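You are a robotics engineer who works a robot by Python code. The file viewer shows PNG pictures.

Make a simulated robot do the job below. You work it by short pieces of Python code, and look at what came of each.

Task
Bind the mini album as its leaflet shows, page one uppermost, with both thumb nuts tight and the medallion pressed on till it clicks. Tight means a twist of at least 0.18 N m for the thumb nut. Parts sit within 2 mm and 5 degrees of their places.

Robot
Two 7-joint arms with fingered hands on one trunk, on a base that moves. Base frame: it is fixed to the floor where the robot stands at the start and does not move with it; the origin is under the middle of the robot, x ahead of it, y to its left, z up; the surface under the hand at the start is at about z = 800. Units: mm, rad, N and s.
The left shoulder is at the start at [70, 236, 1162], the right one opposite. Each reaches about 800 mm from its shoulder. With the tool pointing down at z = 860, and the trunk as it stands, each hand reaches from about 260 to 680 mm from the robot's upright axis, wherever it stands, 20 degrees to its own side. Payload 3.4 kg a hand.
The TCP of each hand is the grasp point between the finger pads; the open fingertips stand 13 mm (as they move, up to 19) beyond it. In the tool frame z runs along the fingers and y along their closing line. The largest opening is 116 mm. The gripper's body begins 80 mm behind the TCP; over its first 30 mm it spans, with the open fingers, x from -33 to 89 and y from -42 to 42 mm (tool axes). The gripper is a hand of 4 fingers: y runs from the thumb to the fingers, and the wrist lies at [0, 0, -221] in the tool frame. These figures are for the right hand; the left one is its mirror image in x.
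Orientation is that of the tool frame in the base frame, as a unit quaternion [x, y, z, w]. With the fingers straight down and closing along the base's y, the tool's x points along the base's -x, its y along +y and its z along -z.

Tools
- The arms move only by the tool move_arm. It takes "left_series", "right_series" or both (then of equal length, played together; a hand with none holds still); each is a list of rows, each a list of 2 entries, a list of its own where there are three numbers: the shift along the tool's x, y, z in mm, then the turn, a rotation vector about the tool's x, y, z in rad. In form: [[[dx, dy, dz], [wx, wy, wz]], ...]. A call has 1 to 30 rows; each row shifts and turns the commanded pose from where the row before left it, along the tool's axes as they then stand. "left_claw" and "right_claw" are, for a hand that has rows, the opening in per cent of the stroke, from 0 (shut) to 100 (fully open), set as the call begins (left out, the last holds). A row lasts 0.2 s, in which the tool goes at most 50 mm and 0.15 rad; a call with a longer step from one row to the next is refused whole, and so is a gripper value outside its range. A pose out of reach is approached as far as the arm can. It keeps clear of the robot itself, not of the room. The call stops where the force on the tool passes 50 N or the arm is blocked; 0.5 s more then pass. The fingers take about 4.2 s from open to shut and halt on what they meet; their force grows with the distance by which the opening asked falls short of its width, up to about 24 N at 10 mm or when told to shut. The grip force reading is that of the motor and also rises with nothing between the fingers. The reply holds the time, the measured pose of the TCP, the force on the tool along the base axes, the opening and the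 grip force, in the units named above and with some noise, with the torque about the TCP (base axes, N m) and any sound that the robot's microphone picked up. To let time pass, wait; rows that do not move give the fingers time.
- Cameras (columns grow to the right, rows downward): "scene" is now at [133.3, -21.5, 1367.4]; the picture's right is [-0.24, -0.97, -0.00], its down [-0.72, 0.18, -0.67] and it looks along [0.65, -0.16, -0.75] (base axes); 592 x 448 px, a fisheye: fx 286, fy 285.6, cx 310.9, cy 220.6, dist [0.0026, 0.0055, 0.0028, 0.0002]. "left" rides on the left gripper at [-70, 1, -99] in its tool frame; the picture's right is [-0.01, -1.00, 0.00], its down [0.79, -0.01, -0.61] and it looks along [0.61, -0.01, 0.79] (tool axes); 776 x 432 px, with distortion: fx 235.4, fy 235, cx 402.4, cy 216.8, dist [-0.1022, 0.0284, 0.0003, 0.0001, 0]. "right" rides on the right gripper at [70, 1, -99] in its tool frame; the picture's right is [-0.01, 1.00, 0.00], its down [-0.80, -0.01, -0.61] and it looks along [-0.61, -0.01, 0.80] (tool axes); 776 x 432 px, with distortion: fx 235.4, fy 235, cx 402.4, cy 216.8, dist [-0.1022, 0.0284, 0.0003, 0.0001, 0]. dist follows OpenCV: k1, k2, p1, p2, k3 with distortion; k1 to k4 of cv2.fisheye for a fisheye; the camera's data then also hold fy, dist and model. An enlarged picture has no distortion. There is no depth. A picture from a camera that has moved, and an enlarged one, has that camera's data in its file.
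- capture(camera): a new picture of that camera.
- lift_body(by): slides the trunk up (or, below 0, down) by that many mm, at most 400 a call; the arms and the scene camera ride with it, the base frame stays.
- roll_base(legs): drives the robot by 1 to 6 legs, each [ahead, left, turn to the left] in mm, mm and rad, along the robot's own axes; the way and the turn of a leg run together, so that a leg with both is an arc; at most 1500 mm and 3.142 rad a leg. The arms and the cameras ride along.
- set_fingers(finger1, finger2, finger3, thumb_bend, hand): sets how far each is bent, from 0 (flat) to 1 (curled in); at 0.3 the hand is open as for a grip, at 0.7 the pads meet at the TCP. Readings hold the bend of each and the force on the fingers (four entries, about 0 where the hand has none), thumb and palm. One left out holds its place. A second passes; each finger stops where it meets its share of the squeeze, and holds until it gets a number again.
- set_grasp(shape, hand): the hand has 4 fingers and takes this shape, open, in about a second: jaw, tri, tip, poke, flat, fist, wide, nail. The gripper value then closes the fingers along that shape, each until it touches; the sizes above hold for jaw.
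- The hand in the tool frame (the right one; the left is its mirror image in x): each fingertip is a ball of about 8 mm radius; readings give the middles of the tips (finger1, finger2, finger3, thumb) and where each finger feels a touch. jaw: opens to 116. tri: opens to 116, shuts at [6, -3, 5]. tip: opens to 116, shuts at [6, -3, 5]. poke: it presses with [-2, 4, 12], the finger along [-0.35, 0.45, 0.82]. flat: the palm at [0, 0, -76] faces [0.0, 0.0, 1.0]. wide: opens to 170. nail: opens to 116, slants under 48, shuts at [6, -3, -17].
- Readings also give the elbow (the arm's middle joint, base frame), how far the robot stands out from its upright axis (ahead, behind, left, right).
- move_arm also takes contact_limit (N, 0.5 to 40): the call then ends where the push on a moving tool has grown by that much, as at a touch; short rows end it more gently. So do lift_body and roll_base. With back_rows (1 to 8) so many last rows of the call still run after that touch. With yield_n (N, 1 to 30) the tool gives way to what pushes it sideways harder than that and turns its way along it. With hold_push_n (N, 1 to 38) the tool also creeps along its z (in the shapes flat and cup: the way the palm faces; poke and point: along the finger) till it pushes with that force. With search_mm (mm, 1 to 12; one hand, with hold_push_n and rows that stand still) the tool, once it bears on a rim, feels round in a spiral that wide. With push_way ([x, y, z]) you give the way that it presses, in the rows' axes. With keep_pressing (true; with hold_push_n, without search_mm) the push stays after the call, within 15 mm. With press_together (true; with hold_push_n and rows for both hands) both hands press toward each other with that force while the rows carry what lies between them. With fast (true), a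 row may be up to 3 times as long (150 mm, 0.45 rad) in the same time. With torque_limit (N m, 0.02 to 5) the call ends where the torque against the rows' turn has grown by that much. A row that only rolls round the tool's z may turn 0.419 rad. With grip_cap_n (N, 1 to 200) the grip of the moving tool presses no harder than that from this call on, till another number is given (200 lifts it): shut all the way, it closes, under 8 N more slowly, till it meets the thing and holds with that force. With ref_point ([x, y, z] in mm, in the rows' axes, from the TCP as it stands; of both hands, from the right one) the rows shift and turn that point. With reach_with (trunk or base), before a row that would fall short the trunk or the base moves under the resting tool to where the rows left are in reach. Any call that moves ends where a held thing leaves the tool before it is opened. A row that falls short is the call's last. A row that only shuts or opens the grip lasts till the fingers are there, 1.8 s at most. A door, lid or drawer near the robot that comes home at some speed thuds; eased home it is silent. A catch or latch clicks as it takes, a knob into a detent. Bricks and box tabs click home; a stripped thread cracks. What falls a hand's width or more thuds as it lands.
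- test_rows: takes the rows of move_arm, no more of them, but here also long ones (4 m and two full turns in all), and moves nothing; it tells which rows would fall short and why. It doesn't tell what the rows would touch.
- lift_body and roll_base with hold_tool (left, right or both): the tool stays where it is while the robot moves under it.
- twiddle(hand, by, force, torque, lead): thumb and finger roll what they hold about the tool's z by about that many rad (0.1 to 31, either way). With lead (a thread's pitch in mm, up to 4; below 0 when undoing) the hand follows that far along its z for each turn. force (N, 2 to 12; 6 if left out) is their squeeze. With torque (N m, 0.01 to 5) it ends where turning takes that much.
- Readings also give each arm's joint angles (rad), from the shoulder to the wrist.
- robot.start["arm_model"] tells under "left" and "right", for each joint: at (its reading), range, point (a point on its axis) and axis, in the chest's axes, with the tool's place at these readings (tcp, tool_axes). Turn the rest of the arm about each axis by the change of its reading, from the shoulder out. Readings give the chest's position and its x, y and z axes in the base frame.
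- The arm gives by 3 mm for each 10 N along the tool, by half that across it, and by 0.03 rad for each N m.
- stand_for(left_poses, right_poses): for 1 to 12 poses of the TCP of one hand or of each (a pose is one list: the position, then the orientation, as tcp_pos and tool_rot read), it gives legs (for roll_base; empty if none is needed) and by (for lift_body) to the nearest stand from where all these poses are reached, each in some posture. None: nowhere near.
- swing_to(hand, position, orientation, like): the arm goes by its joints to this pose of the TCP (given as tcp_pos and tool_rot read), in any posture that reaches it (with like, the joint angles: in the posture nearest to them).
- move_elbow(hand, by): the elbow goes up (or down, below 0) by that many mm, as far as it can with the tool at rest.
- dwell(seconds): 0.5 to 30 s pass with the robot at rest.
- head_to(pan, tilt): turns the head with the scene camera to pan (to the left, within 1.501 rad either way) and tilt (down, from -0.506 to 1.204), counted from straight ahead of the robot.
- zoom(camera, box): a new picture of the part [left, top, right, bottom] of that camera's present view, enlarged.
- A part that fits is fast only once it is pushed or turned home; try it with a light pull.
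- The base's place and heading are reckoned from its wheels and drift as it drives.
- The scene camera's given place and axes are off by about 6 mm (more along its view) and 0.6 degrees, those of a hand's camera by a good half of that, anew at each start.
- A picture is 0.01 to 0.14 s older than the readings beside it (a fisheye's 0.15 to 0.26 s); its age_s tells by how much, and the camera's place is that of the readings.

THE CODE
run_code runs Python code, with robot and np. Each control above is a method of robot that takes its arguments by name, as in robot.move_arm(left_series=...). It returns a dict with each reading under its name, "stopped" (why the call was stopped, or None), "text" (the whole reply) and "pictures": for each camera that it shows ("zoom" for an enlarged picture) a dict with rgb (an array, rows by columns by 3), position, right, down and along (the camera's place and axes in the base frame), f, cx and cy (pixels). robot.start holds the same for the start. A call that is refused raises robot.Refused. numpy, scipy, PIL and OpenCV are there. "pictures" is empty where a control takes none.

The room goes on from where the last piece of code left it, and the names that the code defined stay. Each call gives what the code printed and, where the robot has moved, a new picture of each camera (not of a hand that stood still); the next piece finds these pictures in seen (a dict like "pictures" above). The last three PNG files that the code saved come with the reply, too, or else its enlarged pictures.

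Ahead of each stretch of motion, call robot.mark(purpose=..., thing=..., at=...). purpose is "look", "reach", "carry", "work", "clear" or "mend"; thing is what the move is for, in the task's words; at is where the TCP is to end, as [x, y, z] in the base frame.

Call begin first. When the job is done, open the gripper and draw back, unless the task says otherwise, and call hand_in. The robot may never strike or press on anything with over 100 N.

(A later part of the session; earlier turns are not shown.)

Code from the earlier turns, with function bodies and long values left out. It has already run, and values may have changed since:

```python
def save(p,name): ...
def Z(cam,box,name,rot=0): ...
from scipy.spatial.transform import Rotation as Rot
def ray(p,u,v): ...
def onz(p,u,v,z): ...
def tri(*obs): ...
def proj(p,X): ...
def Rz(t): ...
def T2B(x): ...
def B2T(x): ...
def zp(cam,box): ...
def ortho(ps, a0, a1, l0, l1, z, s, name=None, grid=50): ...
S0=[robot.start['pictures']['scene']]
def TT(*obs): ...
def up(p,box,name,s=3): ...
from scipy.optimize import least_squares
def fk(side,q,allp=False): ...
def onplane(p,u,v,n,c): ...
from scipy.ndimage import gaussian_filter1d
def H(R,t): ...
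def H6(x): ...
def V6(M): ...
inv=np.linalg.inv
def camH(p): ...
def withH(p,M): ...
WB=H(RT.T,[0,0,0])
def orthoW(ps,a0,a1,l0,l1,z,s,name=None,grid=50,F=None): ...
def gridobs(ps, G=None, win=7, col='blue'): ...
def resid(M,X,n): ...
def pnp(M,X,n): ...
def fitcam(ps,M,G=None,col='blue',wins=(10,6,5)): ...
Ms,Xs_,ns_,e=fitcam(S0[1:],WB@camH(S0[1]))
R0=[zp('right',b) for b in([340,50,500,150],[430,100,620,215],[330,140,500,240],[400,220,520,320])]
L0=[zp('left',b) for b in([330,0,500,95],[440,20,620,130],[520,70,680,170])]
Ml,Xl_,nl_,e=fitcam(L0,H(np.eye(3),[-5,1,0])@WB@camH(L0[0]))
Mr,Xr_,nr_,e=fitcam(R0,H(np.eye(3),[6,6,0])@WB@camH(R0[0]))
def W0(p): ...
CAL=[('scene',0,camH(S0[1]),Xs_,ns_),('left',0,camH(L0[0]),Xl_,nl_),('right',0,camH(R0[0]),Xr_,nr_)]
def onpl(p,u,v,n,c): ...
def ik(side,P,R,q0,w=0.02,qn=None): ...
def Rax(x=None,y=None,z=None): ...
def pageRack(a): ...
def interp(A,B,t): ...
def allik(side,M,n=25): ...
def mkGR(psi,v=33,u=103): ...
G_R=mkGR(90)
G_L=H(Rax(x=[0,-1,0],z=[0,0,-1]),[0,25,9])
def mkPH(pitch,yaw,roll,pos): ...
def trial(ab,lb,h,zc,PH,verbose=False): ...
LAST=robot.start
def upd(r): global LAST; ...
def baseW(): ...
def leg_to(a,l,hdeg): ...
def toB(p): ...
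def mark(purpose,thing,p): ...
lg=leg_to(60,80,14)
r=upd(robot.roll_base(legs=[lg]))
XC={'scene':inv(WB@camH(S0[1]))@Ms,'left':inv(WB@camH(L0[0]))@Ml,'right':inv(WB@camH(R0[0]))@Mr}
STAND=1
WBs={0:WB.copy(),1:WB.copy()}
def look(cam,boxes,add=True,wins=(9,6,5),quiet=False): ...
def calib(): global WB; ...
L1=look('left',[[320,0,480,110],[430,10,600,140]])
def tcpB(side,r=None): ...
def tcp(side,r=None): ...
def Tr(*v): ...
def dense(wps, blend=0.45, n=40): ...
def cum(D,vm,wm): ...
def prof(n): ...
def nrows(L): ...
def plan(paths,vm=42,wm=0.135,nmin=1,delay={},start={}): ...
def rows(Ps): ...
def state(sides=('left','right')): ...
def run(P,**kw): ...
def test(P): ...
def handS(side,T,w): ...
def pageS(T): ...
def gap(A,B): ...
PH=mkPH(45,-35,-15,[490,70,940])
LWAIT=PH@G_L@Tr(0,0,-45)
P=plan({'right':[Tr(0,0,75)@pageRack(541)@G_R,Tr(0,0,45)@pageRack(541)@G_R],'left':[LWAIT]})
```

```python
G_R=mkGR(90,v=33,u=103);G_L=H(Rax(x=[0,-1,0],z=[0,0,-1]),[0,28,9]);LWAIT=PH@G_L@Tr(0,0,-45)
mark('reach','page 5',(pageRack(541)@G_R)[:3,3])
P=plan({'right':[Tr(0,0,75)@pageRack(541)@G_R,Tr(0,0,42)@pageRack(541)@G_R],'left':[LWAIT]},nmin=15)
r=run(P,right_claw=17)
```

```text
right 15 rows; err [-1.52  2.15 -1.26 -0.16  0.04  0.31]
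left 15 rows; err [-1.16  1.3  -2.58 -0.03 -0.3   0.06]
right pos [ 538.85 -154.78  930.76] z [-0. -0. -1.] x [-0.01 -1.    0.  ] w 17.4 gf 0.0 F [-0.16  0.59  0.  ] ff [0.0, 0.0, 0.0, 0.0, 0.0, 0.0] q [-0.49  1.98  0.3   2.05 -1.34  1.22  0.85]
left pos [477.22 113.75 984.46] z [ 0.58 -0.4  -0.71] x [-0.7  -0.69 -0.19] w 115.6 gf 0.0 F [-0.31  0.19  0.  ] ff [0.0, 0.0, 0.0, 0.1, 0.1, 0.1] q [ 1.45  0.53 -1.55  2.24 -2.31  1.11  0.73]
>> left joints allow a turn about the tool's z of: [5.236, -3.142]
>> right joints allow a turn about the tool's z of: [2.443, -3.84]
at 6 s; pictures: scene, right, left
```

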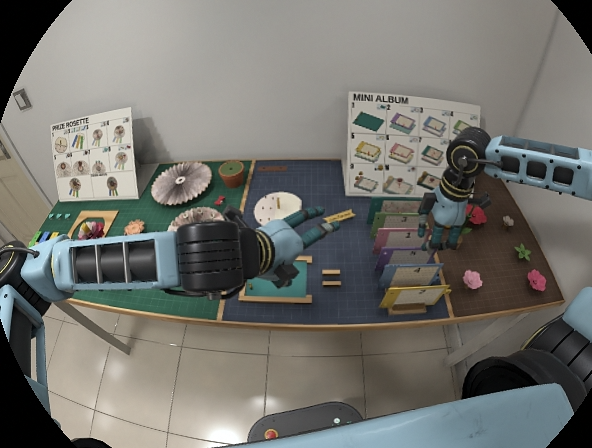

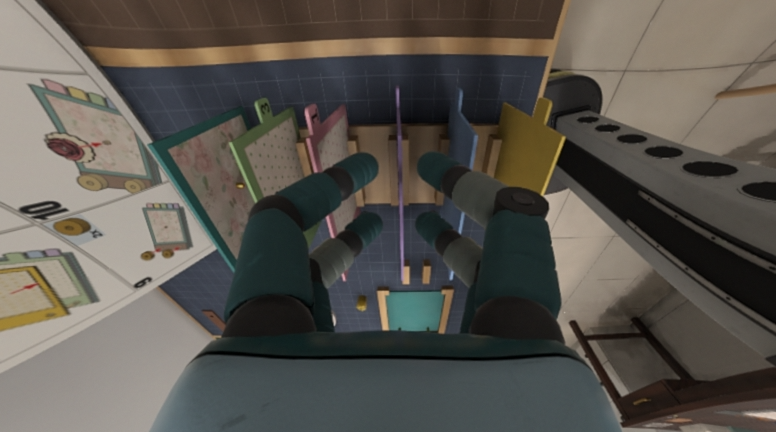

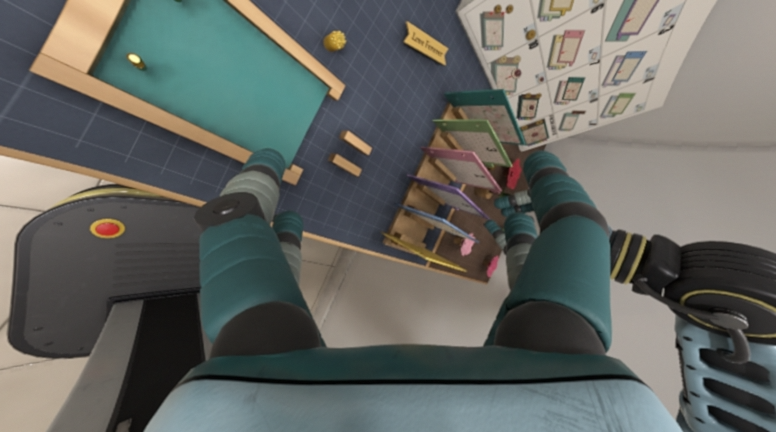

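```python
print(LAST['right_fingertips'],LAST['right_bend'],LAST['chest position'])
L2=look('left',[[0,0,260,160],[240,0,480,140],[270,110,470,260]])
R2=look('right',[[90,40,330,150],[320,40,550,150],[320,200,480,340]])
S2=look('scene',[[300,215,460,330],[245,155,375,245]])
calib();state()
l2=withH(zp('left',[440,150,620,290]),camH(L2[0]));save(l2,'z1.png')
r2=withH(zp('right',[230,130,570,340]),camH(R2[0]));save(r2,'z2.png')
s2=withH(zp('scene',[400,170,490,265]),camH(S2[0]));save(s2,'z3.png')
```

```text
[[19.0, 17.0, 4.6], [-18.9, 17.4, 4.6], [-18.9, -16.9, 4.8], [19.0, -16.3, 5.1]] [0.63, 0.63, 0.63, 0.64] [93.4, 46.9, 1162.1]
left 152 0.065 dpos [-0.89 -0.32 -1.67] drot [-0.01 -0.06 -0.09]
right 98 0.069 dpos [ 1.02 -4.97  0.83] drot [-0.02 -0.17  0.01]
scene 313 0.135 dpos [-1.12 -1.34  0.99] drot [ 0.   -0.04  0.04]
WB [ 2.79 -2.93 -0.65  0.    0.   25.14] sd z 0.56 rms 0.9
scene [-3.22 -0.6  -7.36 -0.05  0.44  0.09] [0.81 0.73 0.81]
left [-1.38  3.41  2.64 -0.21 -0.16  0.13] [0.39 0.6  0.53]
right [ 2.35  2.45 -4.19 -0.32 -0.09  0.11] [0.39 0.44 0.56]
left pos [479.94 112.3  982.25] z [ 0.58 -0.4  -0.71] x [-0.7  -0.69 -0.19] w 115.6 gf 0.0 F [-0.31  0.19  0.  ] ff [0.0, 0.0, 0.0, 0.1, 0.1, 0.1] q [ 1.45  0.53 -1.55  2.24 -2.31  1.11  0.73]
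right pos [ 542.16 -156.09  928.55] z [-0. -0. -1.] x [-0. -1.  0.] w 17.4 gf 0.0 F [-0.16  0.59  0.  ] ff [0.0, 0.0, 0.0, 0.0, 0.0, 0.0] q [-0.49  1.98  0.3   2.05 -1.34  1.22  0.85]
at 6 s; pictures: z1.png, z2.png, z3.png
```

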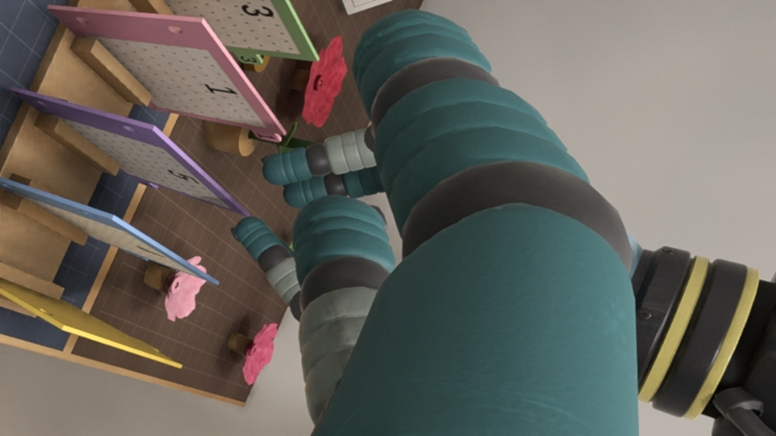

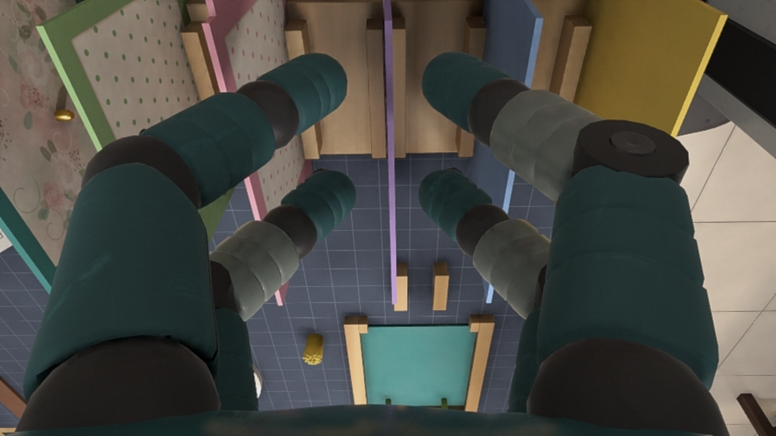

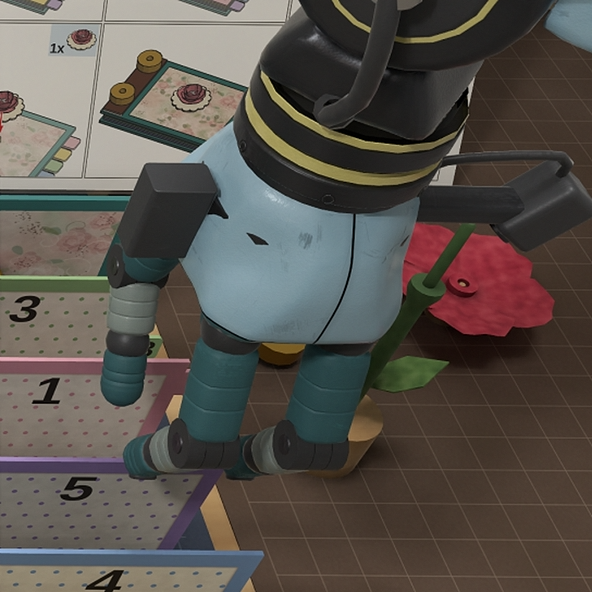

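```python
def fingerview(side,p,xpl,name):
    T=tcp(side);F=T@H(np.array([[0,0,-1],[0,-1,0],[-1,0,0.]]).T,[xpl,0,0])
    return orthoW([p],-25,80,-85,85,0,5,name,grid=10,F=F)
pr=zp('right',[190,120,610,350]);pr=withH(pr,WB@camH(pr)@XC['right'])
pl=zp('left',[170,120,640,350]);pl=withH(pl,WB@camH(pl)@XC['left'])
fingerview('right',pr,19,'z1.png');fingerview('left',pl,-19,'z2.png')
```

```text
at 6 s; pictures: z1.png, z2.png
```

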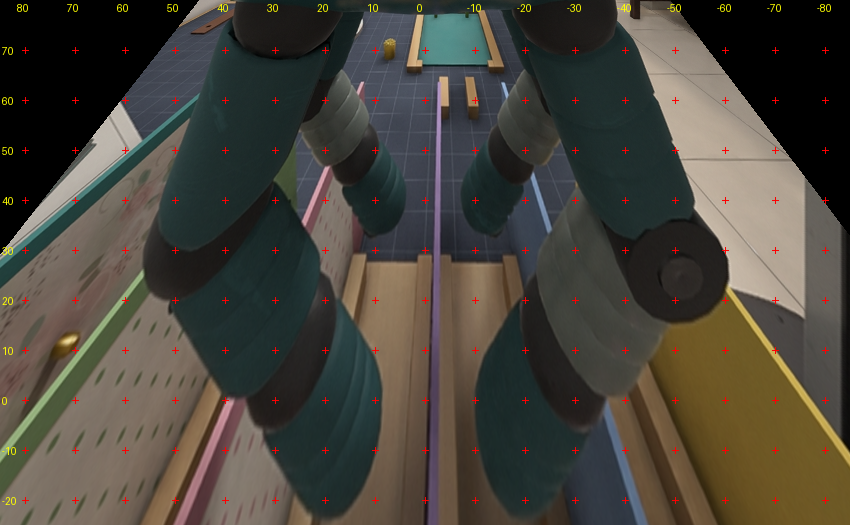

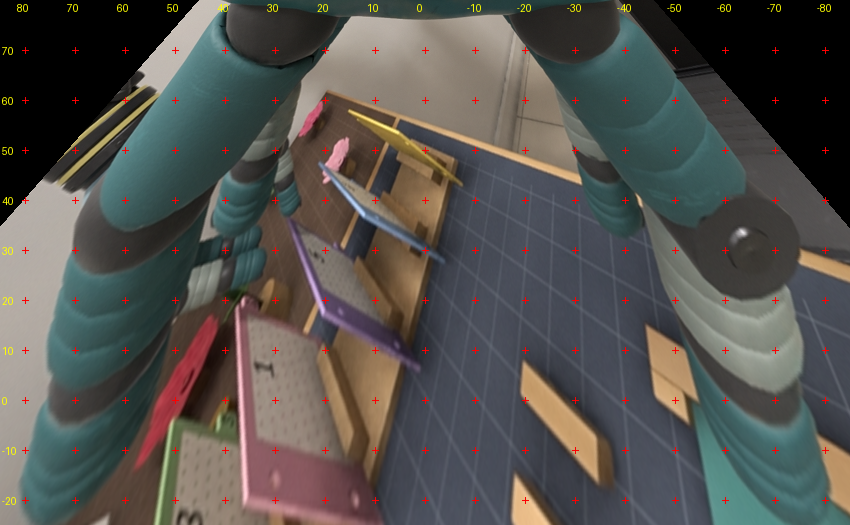

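```python
def still(n): return [[[0,0,0],[0,0,0]]]*n
def grip(side,claw,n=1,**kw):
    r=upd(robot.move_arm(**{side+'_series':still(n),side+'_claw':claw},**kw));state([side]);print(LAST[side+'_fingertips'])
    for ln in r['text'].split('\n'):
        if not ln.startswith(('left_','right_','trunk','robot x','stands','chest','head','time_s','left joints','right joints')) or 'touch' in ln: print('>>',ln)
    return r
Tg=pageRack(541.3)@G_R
mark('reach','page 5',Tg[:3,3])
run(plan({'right':[Tg]},vm=18))
r=grip('right',0)
```

```text
right 5 rows; err [ 0.35 -1.56 -1.35  0.19  0.12 -0.39]
right pos [ 542.86 -156.65  888.85] z [ 0. -0. -1.] x [ 0.01 -1.    0.  ] w 17.4 gf 0.1 F [0.34 0.93 0.4 ] ff [0.0, 0.0, 0.0, 0.1, 0.1, 0.0] q [-0.61  2.    0.28  2.04 -1.4   1.09  0.87]
>> right joints allow a turn about the tool's z of: [2.443, -3.84]
right pos [ 542.9  -156.74  888.85] z [ 0. -0. -1.] x [ 0.01 -1.    0.  ] w 0.0 gf 24.2 F [-0.46 -0.66 -0.3 ] ff [22.4, 21.8, 21.3, 0.0, 22.8, 0.0] q [-0.61  2.    0.28  2.04 -1.4   1.09  0.87]
[[18.8, 6.1, 4.5], [-19.4, 6.1, 3.9], [-19.4, -6.3, 3.8], [18.8, -4.8, 2.9]]
>> right_touch: [[19.1, 2.4, 3.5], [-18.5, 1.1, 4.6], [-19.2, -1.3, 4.5], [19.5, -0.3, 3.9]]
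at 9 s; pictures: scene, right
```

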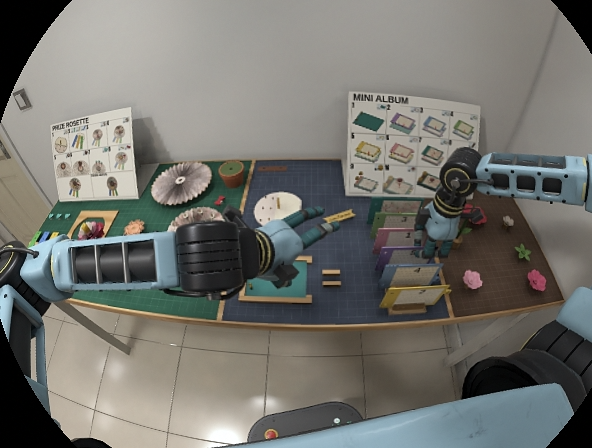

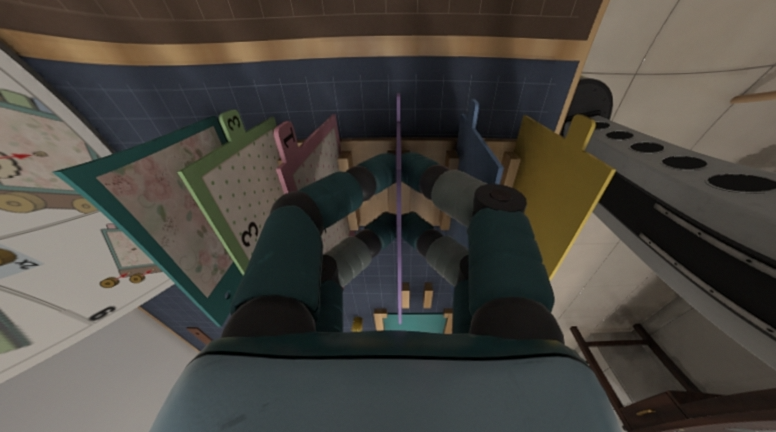

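```python
RACK={2:445.5,4:496.6,5:541.3,1:592.7,3:640.6,'c':687}
inrack=set(RACK)-{5}
def rackS(): return np.vstack([pageS(pageRack(RACK[k])) for k in inrack]+[np.array([[622,-287.5,z,6.] for z in range(830,952,8)])])
def carrypath(T0):
    return [Tr(0,5,60)@T0,Tr(0,70,125)@T0,PH@G_R]
T0=tcp('right');P=plan({'right':carrypath(T0)},vm=36)
Gi=inv(G_R)
g=np.array([[gap(pageS(T@Gi),rackS()),gap(pageS(T@Gi),handS('left',tcp('left'),116)),gap(handS('right',T,2),handS('left',tcp('left'),116))] for T in P['right']]);print(g.T)
test(P)
```

```text
[[ 43.58  43.69  43.9   44.16  44.47  41.43  27.01  14.51  12.99  25.75  31.4   44.79  57.37  64.81  67.75]
 [155.22 146.44 130.17 104.45  77.2   53.25  42.53  34.17  27.58  24.84  25.36  28.16  32.43  36.52  38.8 ]
 [160.74 160.73 159.93 152.07 132.91 106.83  86.32  70.3   56.43  44.29  33.07  23.35  15.62  11.     9.45]]
every row is in reach
right fingertips at the last pose, as now bent (base frame): [[421.0, -176.0, 953.0], [456.0, -164.0, 960.0], [460.0, -171.0, 952.0], [425.0, -183.0, 946.0]]
at 9 s; pictures: scene
```

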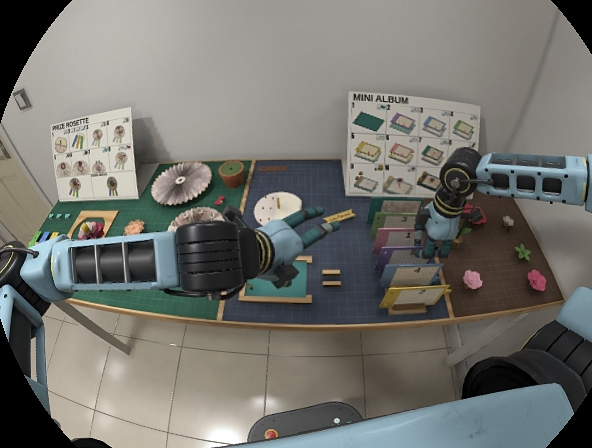

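```python
mark('carry','page 5',(PH@G_R)[:3,3])
r=run(P)
```

```text
right 14 rows; err [-0.54 -0.54  0.37 -0.06  0.05  0.36]
right pos [477.35  24.37 955.05] z [-0.41  0.6  -0.68] x [-0.71 -0.68 -0.18] w 0.0 gf 23.8 F [ 1.03  0.15 -0.7 ] ff [22.8, 22.0, 22.1, 0.1, 22.7, 0.0] q [-0.91  2.12  0.6   1.92 -0.43  1.02  1.18]
>> right joints allow a turn about the tool's z of: [2.269, -4.189]
at 12 s; pictures: scene, right
```

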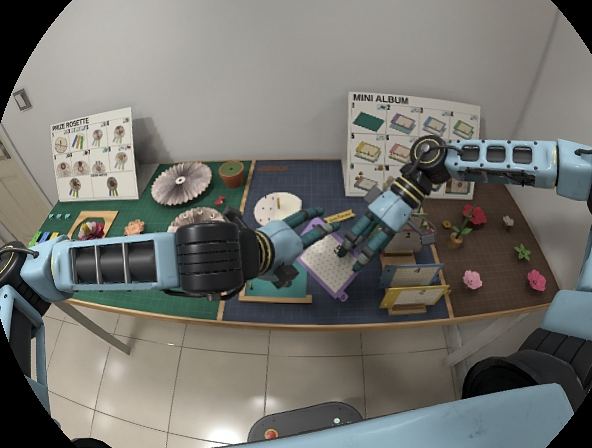

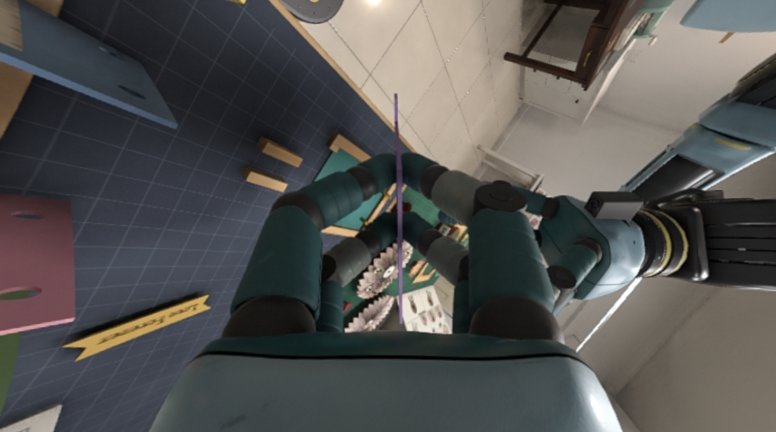

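```python
def kin(cam,boxes):
    ps=[zp(cam,b) for b in boxes];M=WB@camH(ps[0])@XC[cam];return [withH(p,M) for p in ps]
L3=look('left',[[290,40,520,250],[0,0,260,160],[240,0,480,140]])
R3=look('right',[[20,0,330,170],[60,160,300,400],[330,80,470,335]])
S3=look('scene',[[285,205,385,310],[245,155,375,245],[330,240,460,330]])
calib()
Fp=tcp('right')@inv(G_R)
orthoW(L3[:1],-60,60,-85,80,1,5,'z1.png',grid=10,F=Fp);orthoW(S3[:1],-60,60,-85,80,1,5,'z2.png',grid=10,F=Fp);save(R3[2],'z3.png')
```

```text
left 128 0.086 dpos [0.08 0.53 0.5 ] drot [-0.08  0.01 -0.11]
right 166 0.049 dpos [-0.71  0.57  0.88] drot [-0.05  0.08 -0.14]
scene 220 0.131 dpos [-0.19 -0.94  0.87] drot [-0.02 -0.03  0.03]
WB [ 2.63 -2.82  0.04  0.    0.   25.12] sd z 0.4 rms 0.99
scene [-2.94 -0.31 -7.01 -0.06  0.41  0.08] [0.64 0.62 0.64]
left [-1.71  3.05  2.9  -0.22 -0.15  0.08] [0.35 0.46 0.41]
right [ 2.48  2.21 -3.58 -0.33 -0.04  0.06] [0.31 0.37 0.42]
at 12 s; pictures: z1.png, z2.png, z3.png
```

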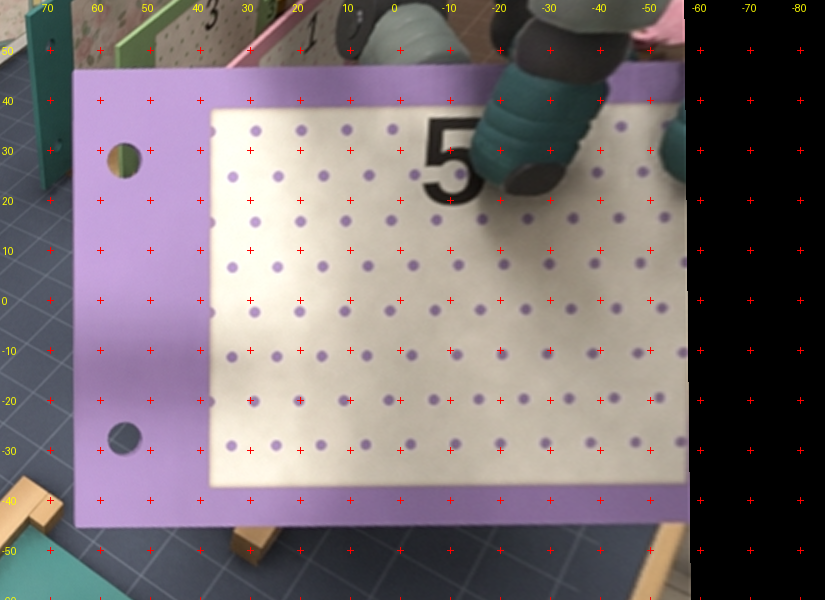

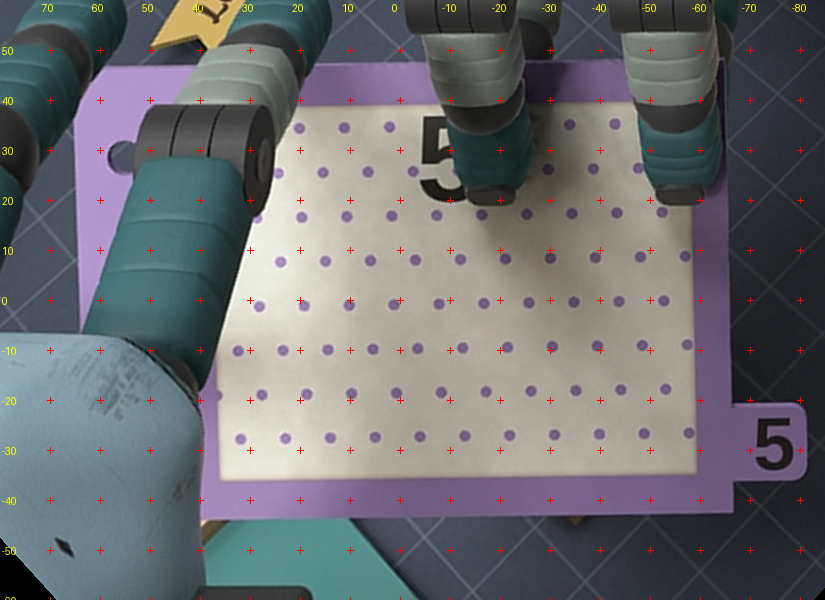

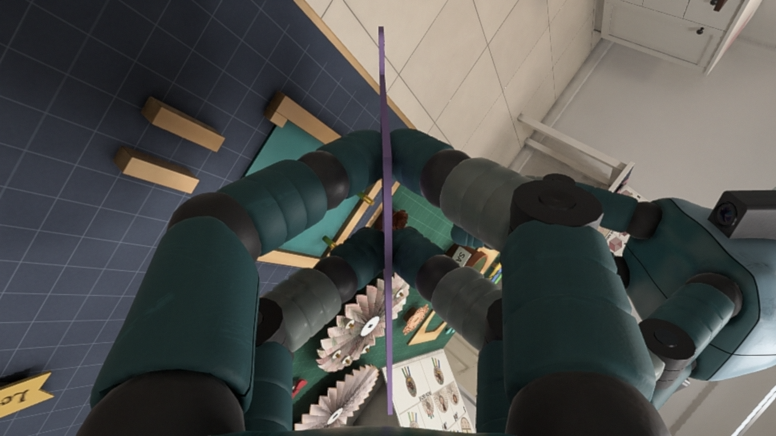

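```python
from scipy.ndimage import map_coordinates
def outline(hw=46,y0=-65,y1=65,hy=55,hr=3.5,inner=True):
    E=[]
    for y in np.arange(y0+2,y1-1,2.5): E+=[[hw,y,1,0,1],[-hw,y,-1,0,1]]
    for x in np.arange(-hw+2,hw-1,2.5): E+=[[x,y1,0,1,1],[x,y0,0,-1,1]]
    for sx in(-28,28):
        for t in np.linspace(0,2*np.pi,24,endpoint=False): E.append([sx+hr*np.cos(t),hy+hr*np.sin(t),-np.cos(t),-np.sin(t),1])
    return np.array(E)
def edgeobs(p,F,E,th,rng_,thr=6):
    C=(inv(F)@np.r_[p['position'],1])[:3];img=np.asarray(p['rgb']).astype(np.float32);h,w=img.shape[:2]
    t=np.arange(-rng_,rng_+.01,.1);out=[]
    for x,y,nx,ny,wall in E:
        z=-th/2 if wall and (C[0]-x)*nx+(C[1]-y)*ny>0 else th/2
        X=np.c_[x+t*nx,y+t*ny,z+0*t]@F[:3,:3].T+F[:3,3];uv=proj(p,X)
        if uv.min()<1 or uv[:,0].max()>w-2 or uv[:,1].max()>h-2: continue
        c=np.array([map_coordinates(img[...,k],[uv[:,1],uv[:,0]],order=1) for k in range(3)])
        g=np.linalg.norm(gaussian_filter1d(c,1.5,order=1,axis=1,mode='nearest'),axis=0)*10;k=int(np.argmax(g))
        if k<1 or k>len(t)-2 or g[k]<thr*2.5: continue
        d=t[k]+.05*(g[k-1]-g[k+1])/(g[k-1]-2*g[k]+g[k+1])
        Xo=F[:3,:3]@[x+d*nx,y+d*ny,z]+F[:3,3];v=Xo-p['position']
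        out.append(np.r_[x,y,z,nx,ny,p['position'],v/np.linalg.norm(v)])
    return np.array(out).reshape(-1,11)
def edgeres(F,O):
    Fi=inv(F);o=O[:,5:8]@Fi[:3,:3].T+Fi[:3,3];d=O[:,8:11]@Fi[:3,:3].T;X=o+d*((O[:,2]-o[:,2])/d[:,2])[:,None]
    return (X[:,0]-O[:,0])*O[:,3]+(X[:,1]-O[:,1])*O[:,4]
def fitplate(ps,F0,E=None,th=2,rngs=(3.2,2,1,.6),sig=(5,5,4,25,25,25)):
    E=outline() if E is None else E;F=F0;sc=np.array([1,1,1,.002,.002,.002]);x=np.zeros(6)
    for rg in rngs:
        O=np.vstack([edgeobs(p,F,E,th,rg) for p in ps])
        r=least_squares(lambda x:np.r_[edgeres(F0@H6(x*sc),O),x/np.array(sig)*.15],x,loss='cauchy',f_scale=rg*.2);x=r.x;F=F0@H6(x*sc)
    e=np.abs(r.fun[:-6]);print('plate fit n',len(e),'inl',(e<.25).sum(),'med',np.median(e).round(3),'d',x*sc*[1,1,1,57.3,57.3,57.3]);return F
for hw in(45.5,46,46.5):
    F1=fitplate(L3[:1],Fp,outline(hw));F2=fitplate([L3[0],S3[0]],Fp,outline(hw))
F1=fitplate(L3[:1],Fp);F2=fitplate([L3[0],S3[0]],Fp)
for F in(Fp,F1,F2): print(proj(R3[2],np.array([[46,65,0],[46,-65,0],[-37,-80,0.]])@F[:3,:3].T+F[:3,3]).ravel())
up(R3[2],(330,10,450,430),'z1.png',2)
```

```text
plate fit n 171 inl 157 med 0.063 d [ 0.53  0.22  1.78 -0.7  -2.08  0.6 ]
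plate fit n 294 inl 191 med 0.144 d [ 1.58 -0.25 -0.7   0.01 -0.7   0.8 ]
plate fit n 171 inl 159 med 0.046 d [ 0.51 -0.04  0.13 -0.55 -2.23  0.6 ]
plate fit n 318 inl 234 med 0.137 d [ 1.12 -0.25 -1.75  0.35 -2.05  0.8 ]
plate fit n 174 inl 161 med 0.063 d [ 0.53 -0.36 -1.5  -0.44 -2.19  0.62]
plate fit n 336 inl 225 med 0.128 d [ 0.64 -0.25 -2.43  0.83 -3.    0.88]
plate fit n 171 inl 159 med 0.046 d [ 0.51 -0.04  0.13 -0.55 -2.23  0.6 ]
plate fit n 318 inl 234 med 0.137 d [ 1.12 -0.25 -1.75  0.35 -2.05  0.8 ]
[387.76 414.27 379.62 154.58 383.94  27.24]
[390.54 414.33 389.67 158.19 382.54  26.69]
[388.39 415.05 377.55 159.64 374.81  26.27]
at 12 s; pictures: z1.png
```

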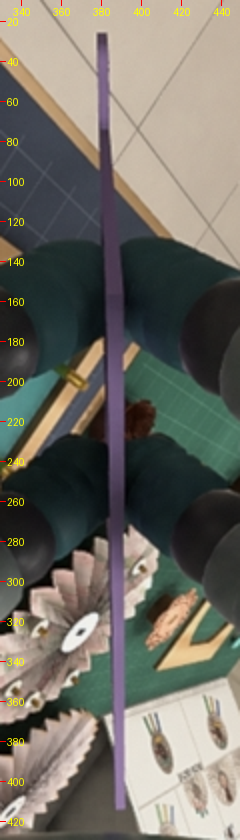

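```python
G_L=H(Rax(x=[0,-1,0],z=[0,0,-1]),[0,28,7.5])
Tg=F1@G_L
mark('reach','page 5',Tg[:3,3])
run(plan({'left':[Tg]},vm=18),left_claw=92,contact_limit=8)
Lp=kin('left',[[290,60,520,290]]);F2=fitplate(Lp,F1);print(V6(inv(F2@G_L)@tcp('left'))*[1,1,1,57.3,57.3,57.3])
save(Lp[0],'z1.png');a=Z('right',[330,90,560,330],'z2.png');a=Z('scene',[285,195,395,305],'z3.png')
```

```text
left 5 rows; err [-1.62  0.42  0.23  0.02  0.15  0.08]
left pos [507.18  93.68 949.94] z [ 0.58 -0.44 -0.68] x [-0.71 -0.68 -0.16] w 106.9 gf 0.1 F [-0.21  0.68  0.  ] ff [0.0, 0.0, 0.0, 0.0, 0.0, 0.0] q [ 1.36  0.47 -1.59  2.1  -2.41  1.    0.7 ]
>> left joints allow a turn about the tool's z of: [5.061, -3.142]
plate fit n 176 inl 152 med 0.041 d [-1.46 -0.85 -1.83  0.02 -0.07 -0.12]
[-2.47 -0.99 -1.6  -0.05  0.17 -0.04]
z2.png 1.70 times; it has an f, cx and cy of its own (436, 776, 3)
z3.png 5.10 times; it has an f, cx and cy of its own (592, 592, 3)
at 15 s; pictures: scene, left, z1.png, z2.png, z3.png
```

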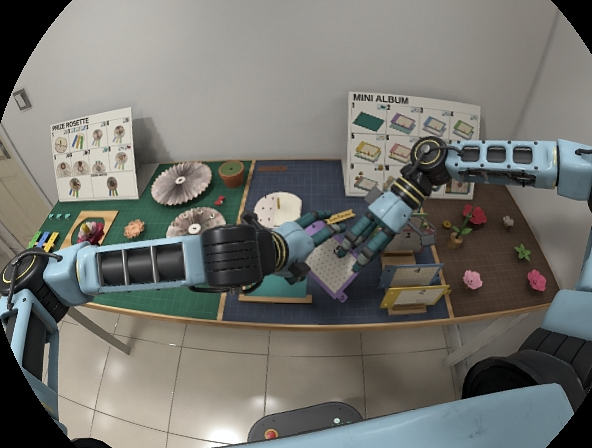

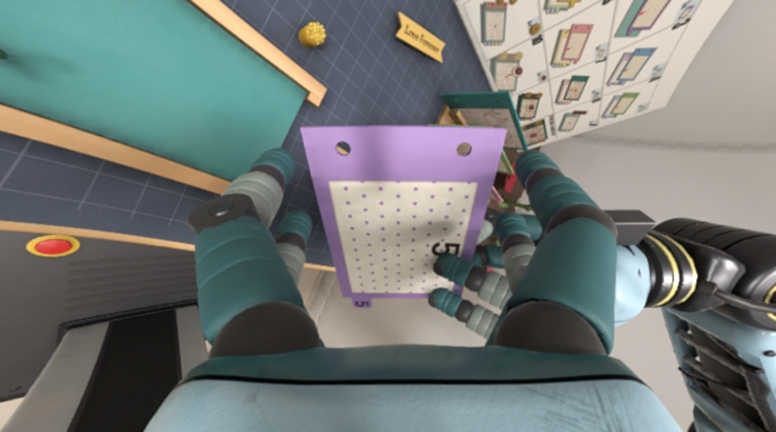

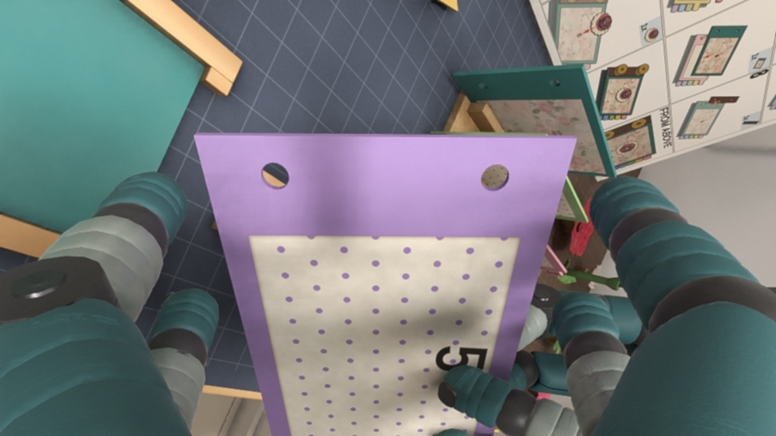

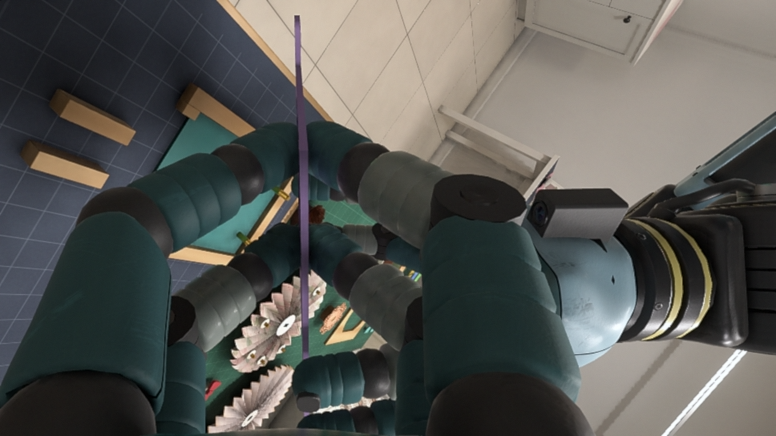

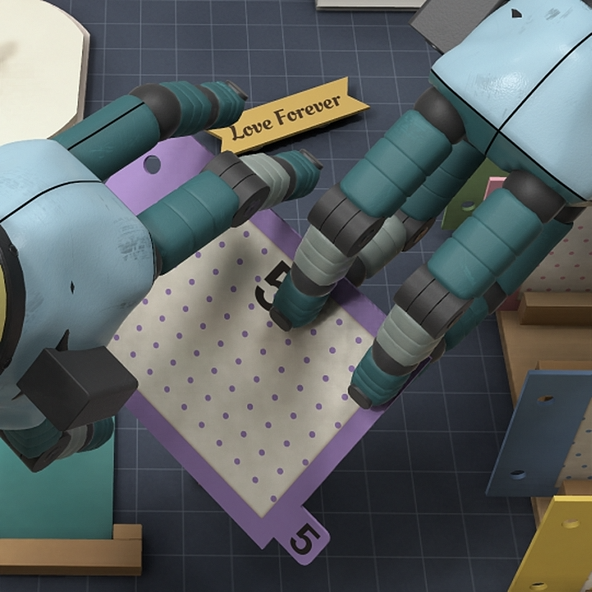

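```python
L4=look('left',[[280,0,460,130],[0,120,260,240]])
r=upd(robot.move_arm(left_series=[[[0,1,2.2],[0,0,0]]]+still(4),left_claw=65,grip_cap_n=12))
state();print(r['left_fingertips'],r.get('left_touch'))
Lp=kin('left',[[290,60,520,290]]);F2=fitplate(Lp,F2);print(V6(inv(F2@G_L)@tcp('left'))*[1,1,1,57.3,57.3,57.3])
save(Lp[0],'z1.png');a=Z('right',[350,190,470,330],'z2.png')
```

```text
left 70 0.044 dpos [-0.3   0.38  1.95] drot [ 0.07  0.05 -0.03]
left pos [506.99  91.49 947.34] z [ 0.58 -0.44 -0.68] x [-0.71 -0.68 -0.16] w 88.3 gf 11.9 F [0.19 0.53 1.  ] ff [9.9, 9.6, 8.8, 0.1, 11.5, 0.0] q [ 1.36  0.47 -1.59  2.1  -2.42  0.99  0.7 ]
right pos [476.94  24.61 955.24] z [-0.41  0.61 -0.68] x [-0.71 -0.68 -0.18] w 0.0 gf 24.0 F [-0.64 -0.52 -1.2 ] ff [23.4, 20.8, 22.9, 0.0, 22.2, 0.0] q [-0.91  2.12  0.6   1.92 -0.43  1.01  1.18]
[[-19.1, 51.1, 5.3], [18.9, 51.0, 4.7], [19.5, -50.5, 5.0], [-18.7, -51.5, 4.7]] [[-19.1, 45.7, 3.8], [18.6, 45.9, 5.4], [19.9, -47.1, 5.4], [-18.7, -45.5, 4.8]]
plate fit n 169 inl 154 med 0.038 d [0.71 1.08 1.83 0.23 0.08 0.48]
[0.65 0.16 2.98 0.04 0.56 0.5 ]
z2.png 3.03 times; it has an f, cx and cy of its own (436, 776, 3)
at 16 s; pictures: scene, left, z1.png, z2.png
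```

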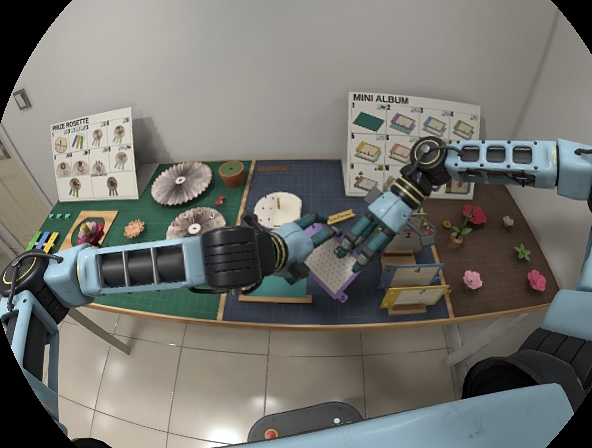

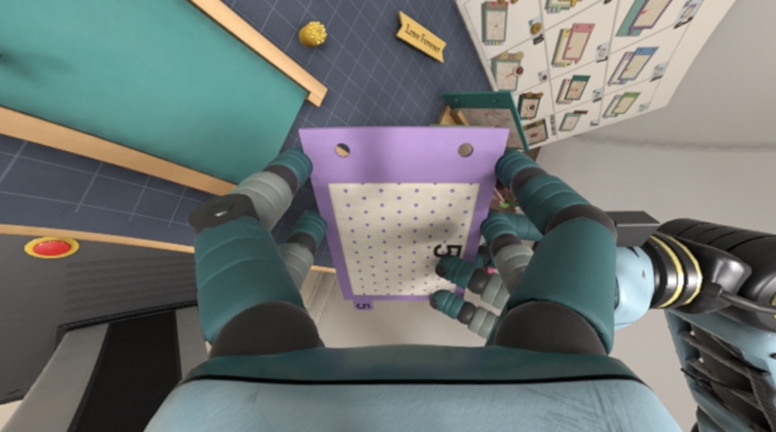

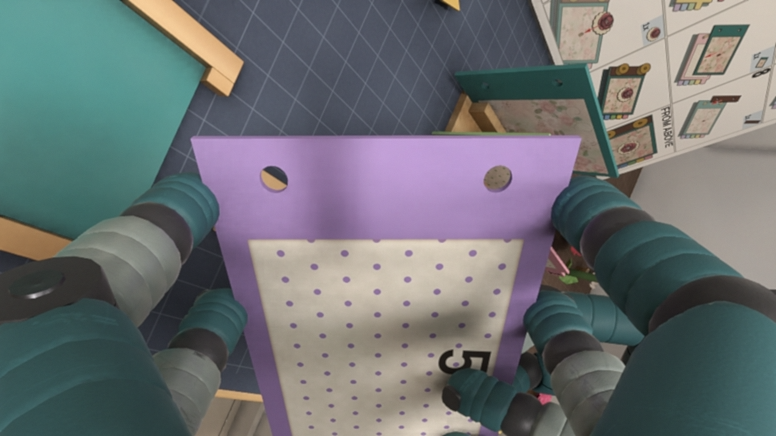

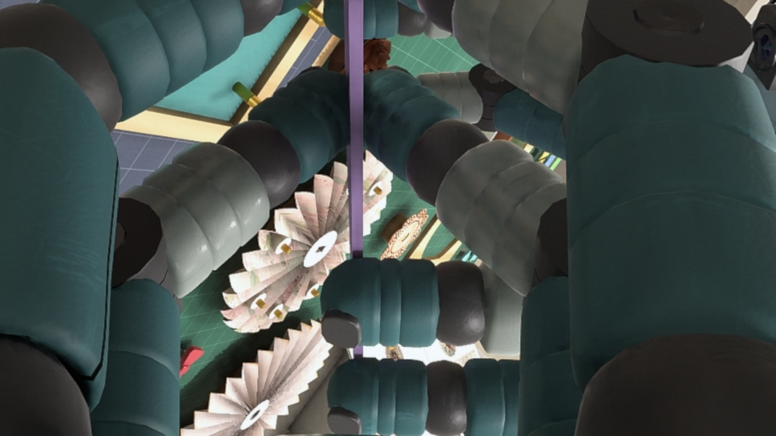

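```python
G_L=H(Rax(x=[0,-1,0],z=[0,0,-1]),[0,28,4.8])
mark('clear','page 5',(tcp('right')@Tr(0,0,-40))[:3,3])
r=grip('right',17)
def inhand(G0=None,E=None,th=2):
    Lp=kin('left',[[290,60,520,290]]);Tl=camH(Lp[0])@inv(CT['left']@XC['left'])
    F=fitplate(Lp,Tl@inv(G_L if G0 is None else G0),E,th);G=inv(F)@Tl;print('grip vs nominal',V6(inv(G_L)@G)*[1,1,1,57.3,57.3,57.3]);return G,Lp
CT={s:inv(tcpB(s,robot.start))@camH(robot.start['pictures'][s]) for s in('left','right')}
print(CT['left'][:3,3],CT['right'][:3,3])
for i in range(3):
    z=robot.zoom(camera='left',box=[290,60,520,290]);print(z.keys() if i==0 else '',z['pictures']['zoom']['position'])
print((tcpB('left')@CT['left'])[:3,3],(inv(tcpB('left'))@camH(z['pictures']['zoom']))[:3,3],(inv(tcpB('right'))@camH(zp('right',[0,0,100,100])))[:3,3])
G,Lp=inhand();state(['left']);print(LAST.get('left_touch'));save(Lp[0],'z1.png')
```

```text
right pos [476.35  24.22 957.24] z [-0.41  0.61 -0.68] x [-0.71 -0.68 -0.18] w 19.6 gf 0.1 F [-0.05 -0.13 -0.2 ] ff [0.1, 0.1, 0.0, 0.0, 0.0, 0.0] q [-0.91  2.12  0.6   1.92 -0.43  1.01  1.18]
[[20.0, 18.3, 5.0], [-20.1, 19.0, 4.4], [-19.2, -17.6, 5.5], [19.2, -18.2, 4.8]]
>> left_touch: [[-19.1, 46.6, 3.8], [19.9, 45.7, 4.3], [18.6, -46.6, 4.5], [-18.8, -45.5, 5.1]]
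[-71.4   -0.94 -98.1 ] [ 71.     0.39 -97.5 ]
dict_keys(['stopped', 'text', '1.79 times; it has an f, cx and cy of its own', 'pictures']) [ 529.   -42.5 1025.2]
 [ 529.   -42.5 1025.2]
 [ 529.   -42.5 1025.2]
[ 530.33  -43.48 1027.76] [-70.04   1.7  -97.43] [ 71.03  -0.95 -97.64]
plate fit n 166 inl 148 med 0.036 d [-0.08 -0.17 -0.72  0.33  0.24  0.39]
grip vs nominal [-0.2  -0.25 -0.56  0.24  0.33  0.39]
left pos [506.85  91.32 948.44] z [ 0.58 -0.44 -0.68] x [-0.71 -0.68 -0.16] w 88.2 gf 11.6 F [ 0.31 -0.19  0.  ] ff [10.4, 9.9, 9.1, 0.0, 11.4, 0.0] q [ 1.36  0.46 -1.59  2.1  -2.42  0.99  0.7 ]
[[-19.1, 46.6, 3.8], [19.9, 45.7, 4.3], [18.6, -46.6, 4.5], [-18.8, -45.5, 5.1]]
at 17 s; pictures: scene, right, z1.png
```

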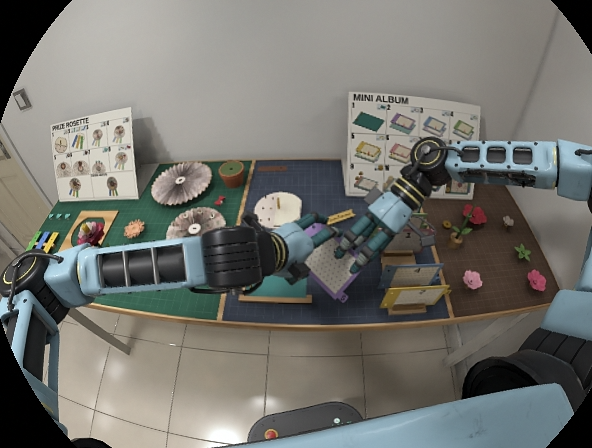

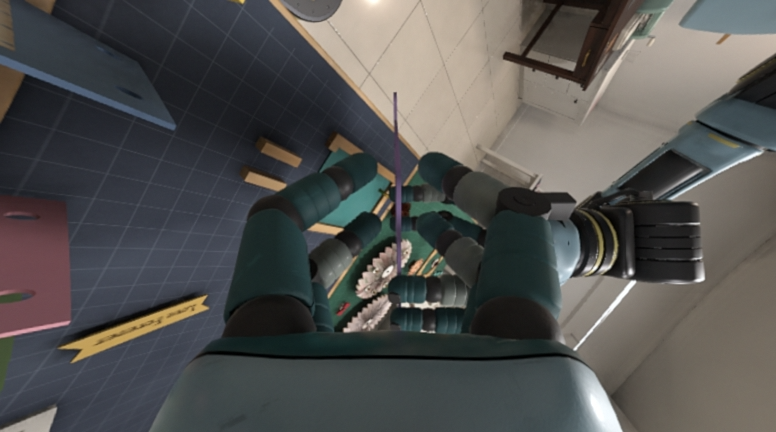

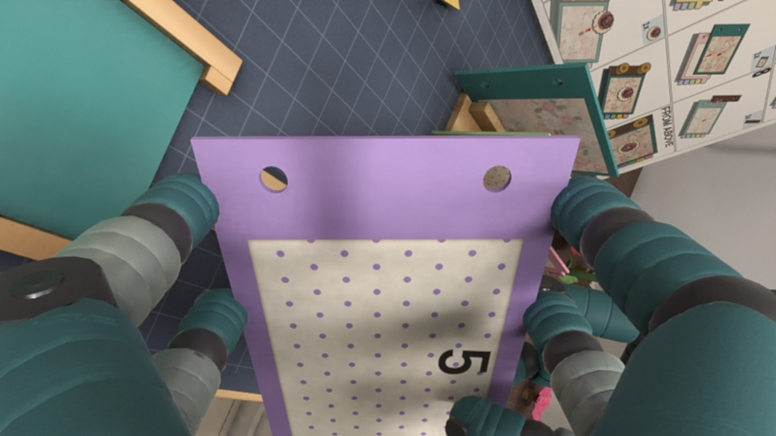

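```python
CT['left'][:3,3]=[-70.2,0.8,-98.7];CT['right'][:3,3]=[70.2,0.8,-98.7]
for s,m in(('left',-1),('right',1)):
    CT[s][:3,:3]=Rax(x=[-0.009,m,0.001],z=[-m*0.607,-0.005,0.7947])
    print(V6(inv(CT[s])@inv(tcpB(s))@camH(zp(s,[0,0,100,100])))*[1,1,1,57.3,57.3,57.3])
def meanH(Ms): return Ms[0]@H6(np.mean([V6(inv(Ms[0])@M) for M in Ms],0))
EST={}
def refresh(s,pred=None):
    Ms=[WB@tcpB(s),WB@camH(zp(s,[300,100,400,200]))@inv(CT[s])]
    if pred is not None and np.linalg.norm(V6(inv(pred)@meanH(Ms))[:3])<3: Ms+=[pred,pred]
    EST[s]=inv(WB)@meanH(Ms)
def tcp(side,r=None): return WB@EST[side]
for s in('left','right'): refresh(s)
def extra(r):
    for ln in r['text'].split('\n'):
        if not ln.startswith(('left_','right_','trunk','robot x','stands','chest','head','time_s','left joints','right joints')) or 'touch' in ln: print('>>',ln)
def run(P,**kw):
    r=upd(robot.move_arm(**{s+'_series':rows(p) for s,p in P.items()},**kw))
    for s,p in P.items(): refresh(s,None if r['stopped'] else p[-1]);print(s,len(p)-1,'rows; err',V6(inv(p[-1])@tcp(s))*[1,1,1,57.3,57.3,57.3])
    state(P.keys());extra(r);return r
def PJz(z,dl=0): return Tr(521.85,174.2+dl,z)
Tl=tcp('left');Tq=tcp('right')
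hov=Tr(0,0,42)@pageRack(RACK[4])@G_R
P=plan({'right':[Tq@Tr(0,0,-60),Tr(0,20,45)@hov,hov],'left':[PJz(885,-10)@G,PJz(839,-10)@G]},vm=36,delay={'left':3})
Gi=inv(G)
print(np.array([[gap(pageS(a@Gi),handS('right',b,20)),gap(handS('right',b,20),rackS()),pageS(a@Gi)[:,2].min(),(handS('left',a,92)[:,2]-9).min()] for a,b in zip(P['left'],P['right'])]).T)
test(P)
```

```text
[-0.9  -0.65  1.1   0.25  0.07  0.08]
[-1.76 -1.29  0.34 -0.02 -0.1   0.03]
[[  7.85   7.52   9.03  24.18  33.96  41.    47.35  61.71  82.31 105.32 129.35 155.98 184.64 212.22 223.54 228.25]
 [ 47.24  49.82  56.45  61.4   60.2   60.54  60.39  59.98  59.57  59.01  58.05  56.35  53.01  41.49  25.67  18.43]
 [894.56 894.56 894.56 894.56 894.86 895.41 896.   896.27 896.11 894.37 891.14 887.48 882.57 872.74 850.82 839.  ]
 [891.65 891.65 891.65 891.65 890.54 888.49 885.9  883.66 881.69 879.54 877.16 874.24 869.96 860.66 838.84 827.01]]
every row is in reach
left fingertips at the last pose, as now bent (base frame): [[515.0, -4.0, 839.0], [500.0, -39.0, 839.0], [592.0, -82.0, 839.0], [608.0, -48.0, 839.0]]
right fingertips at the last pose, as now bent (base frame): [[358.0, -358.0, 924.0], [374.0, -323.0, 925.0], [407.0, -339.0, 924.0], [391.0, -373.0, 924.0]]
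at 17 s; pictures: scene, 111_zoom.png, 112_zoom.png, 113_zoom.png
```

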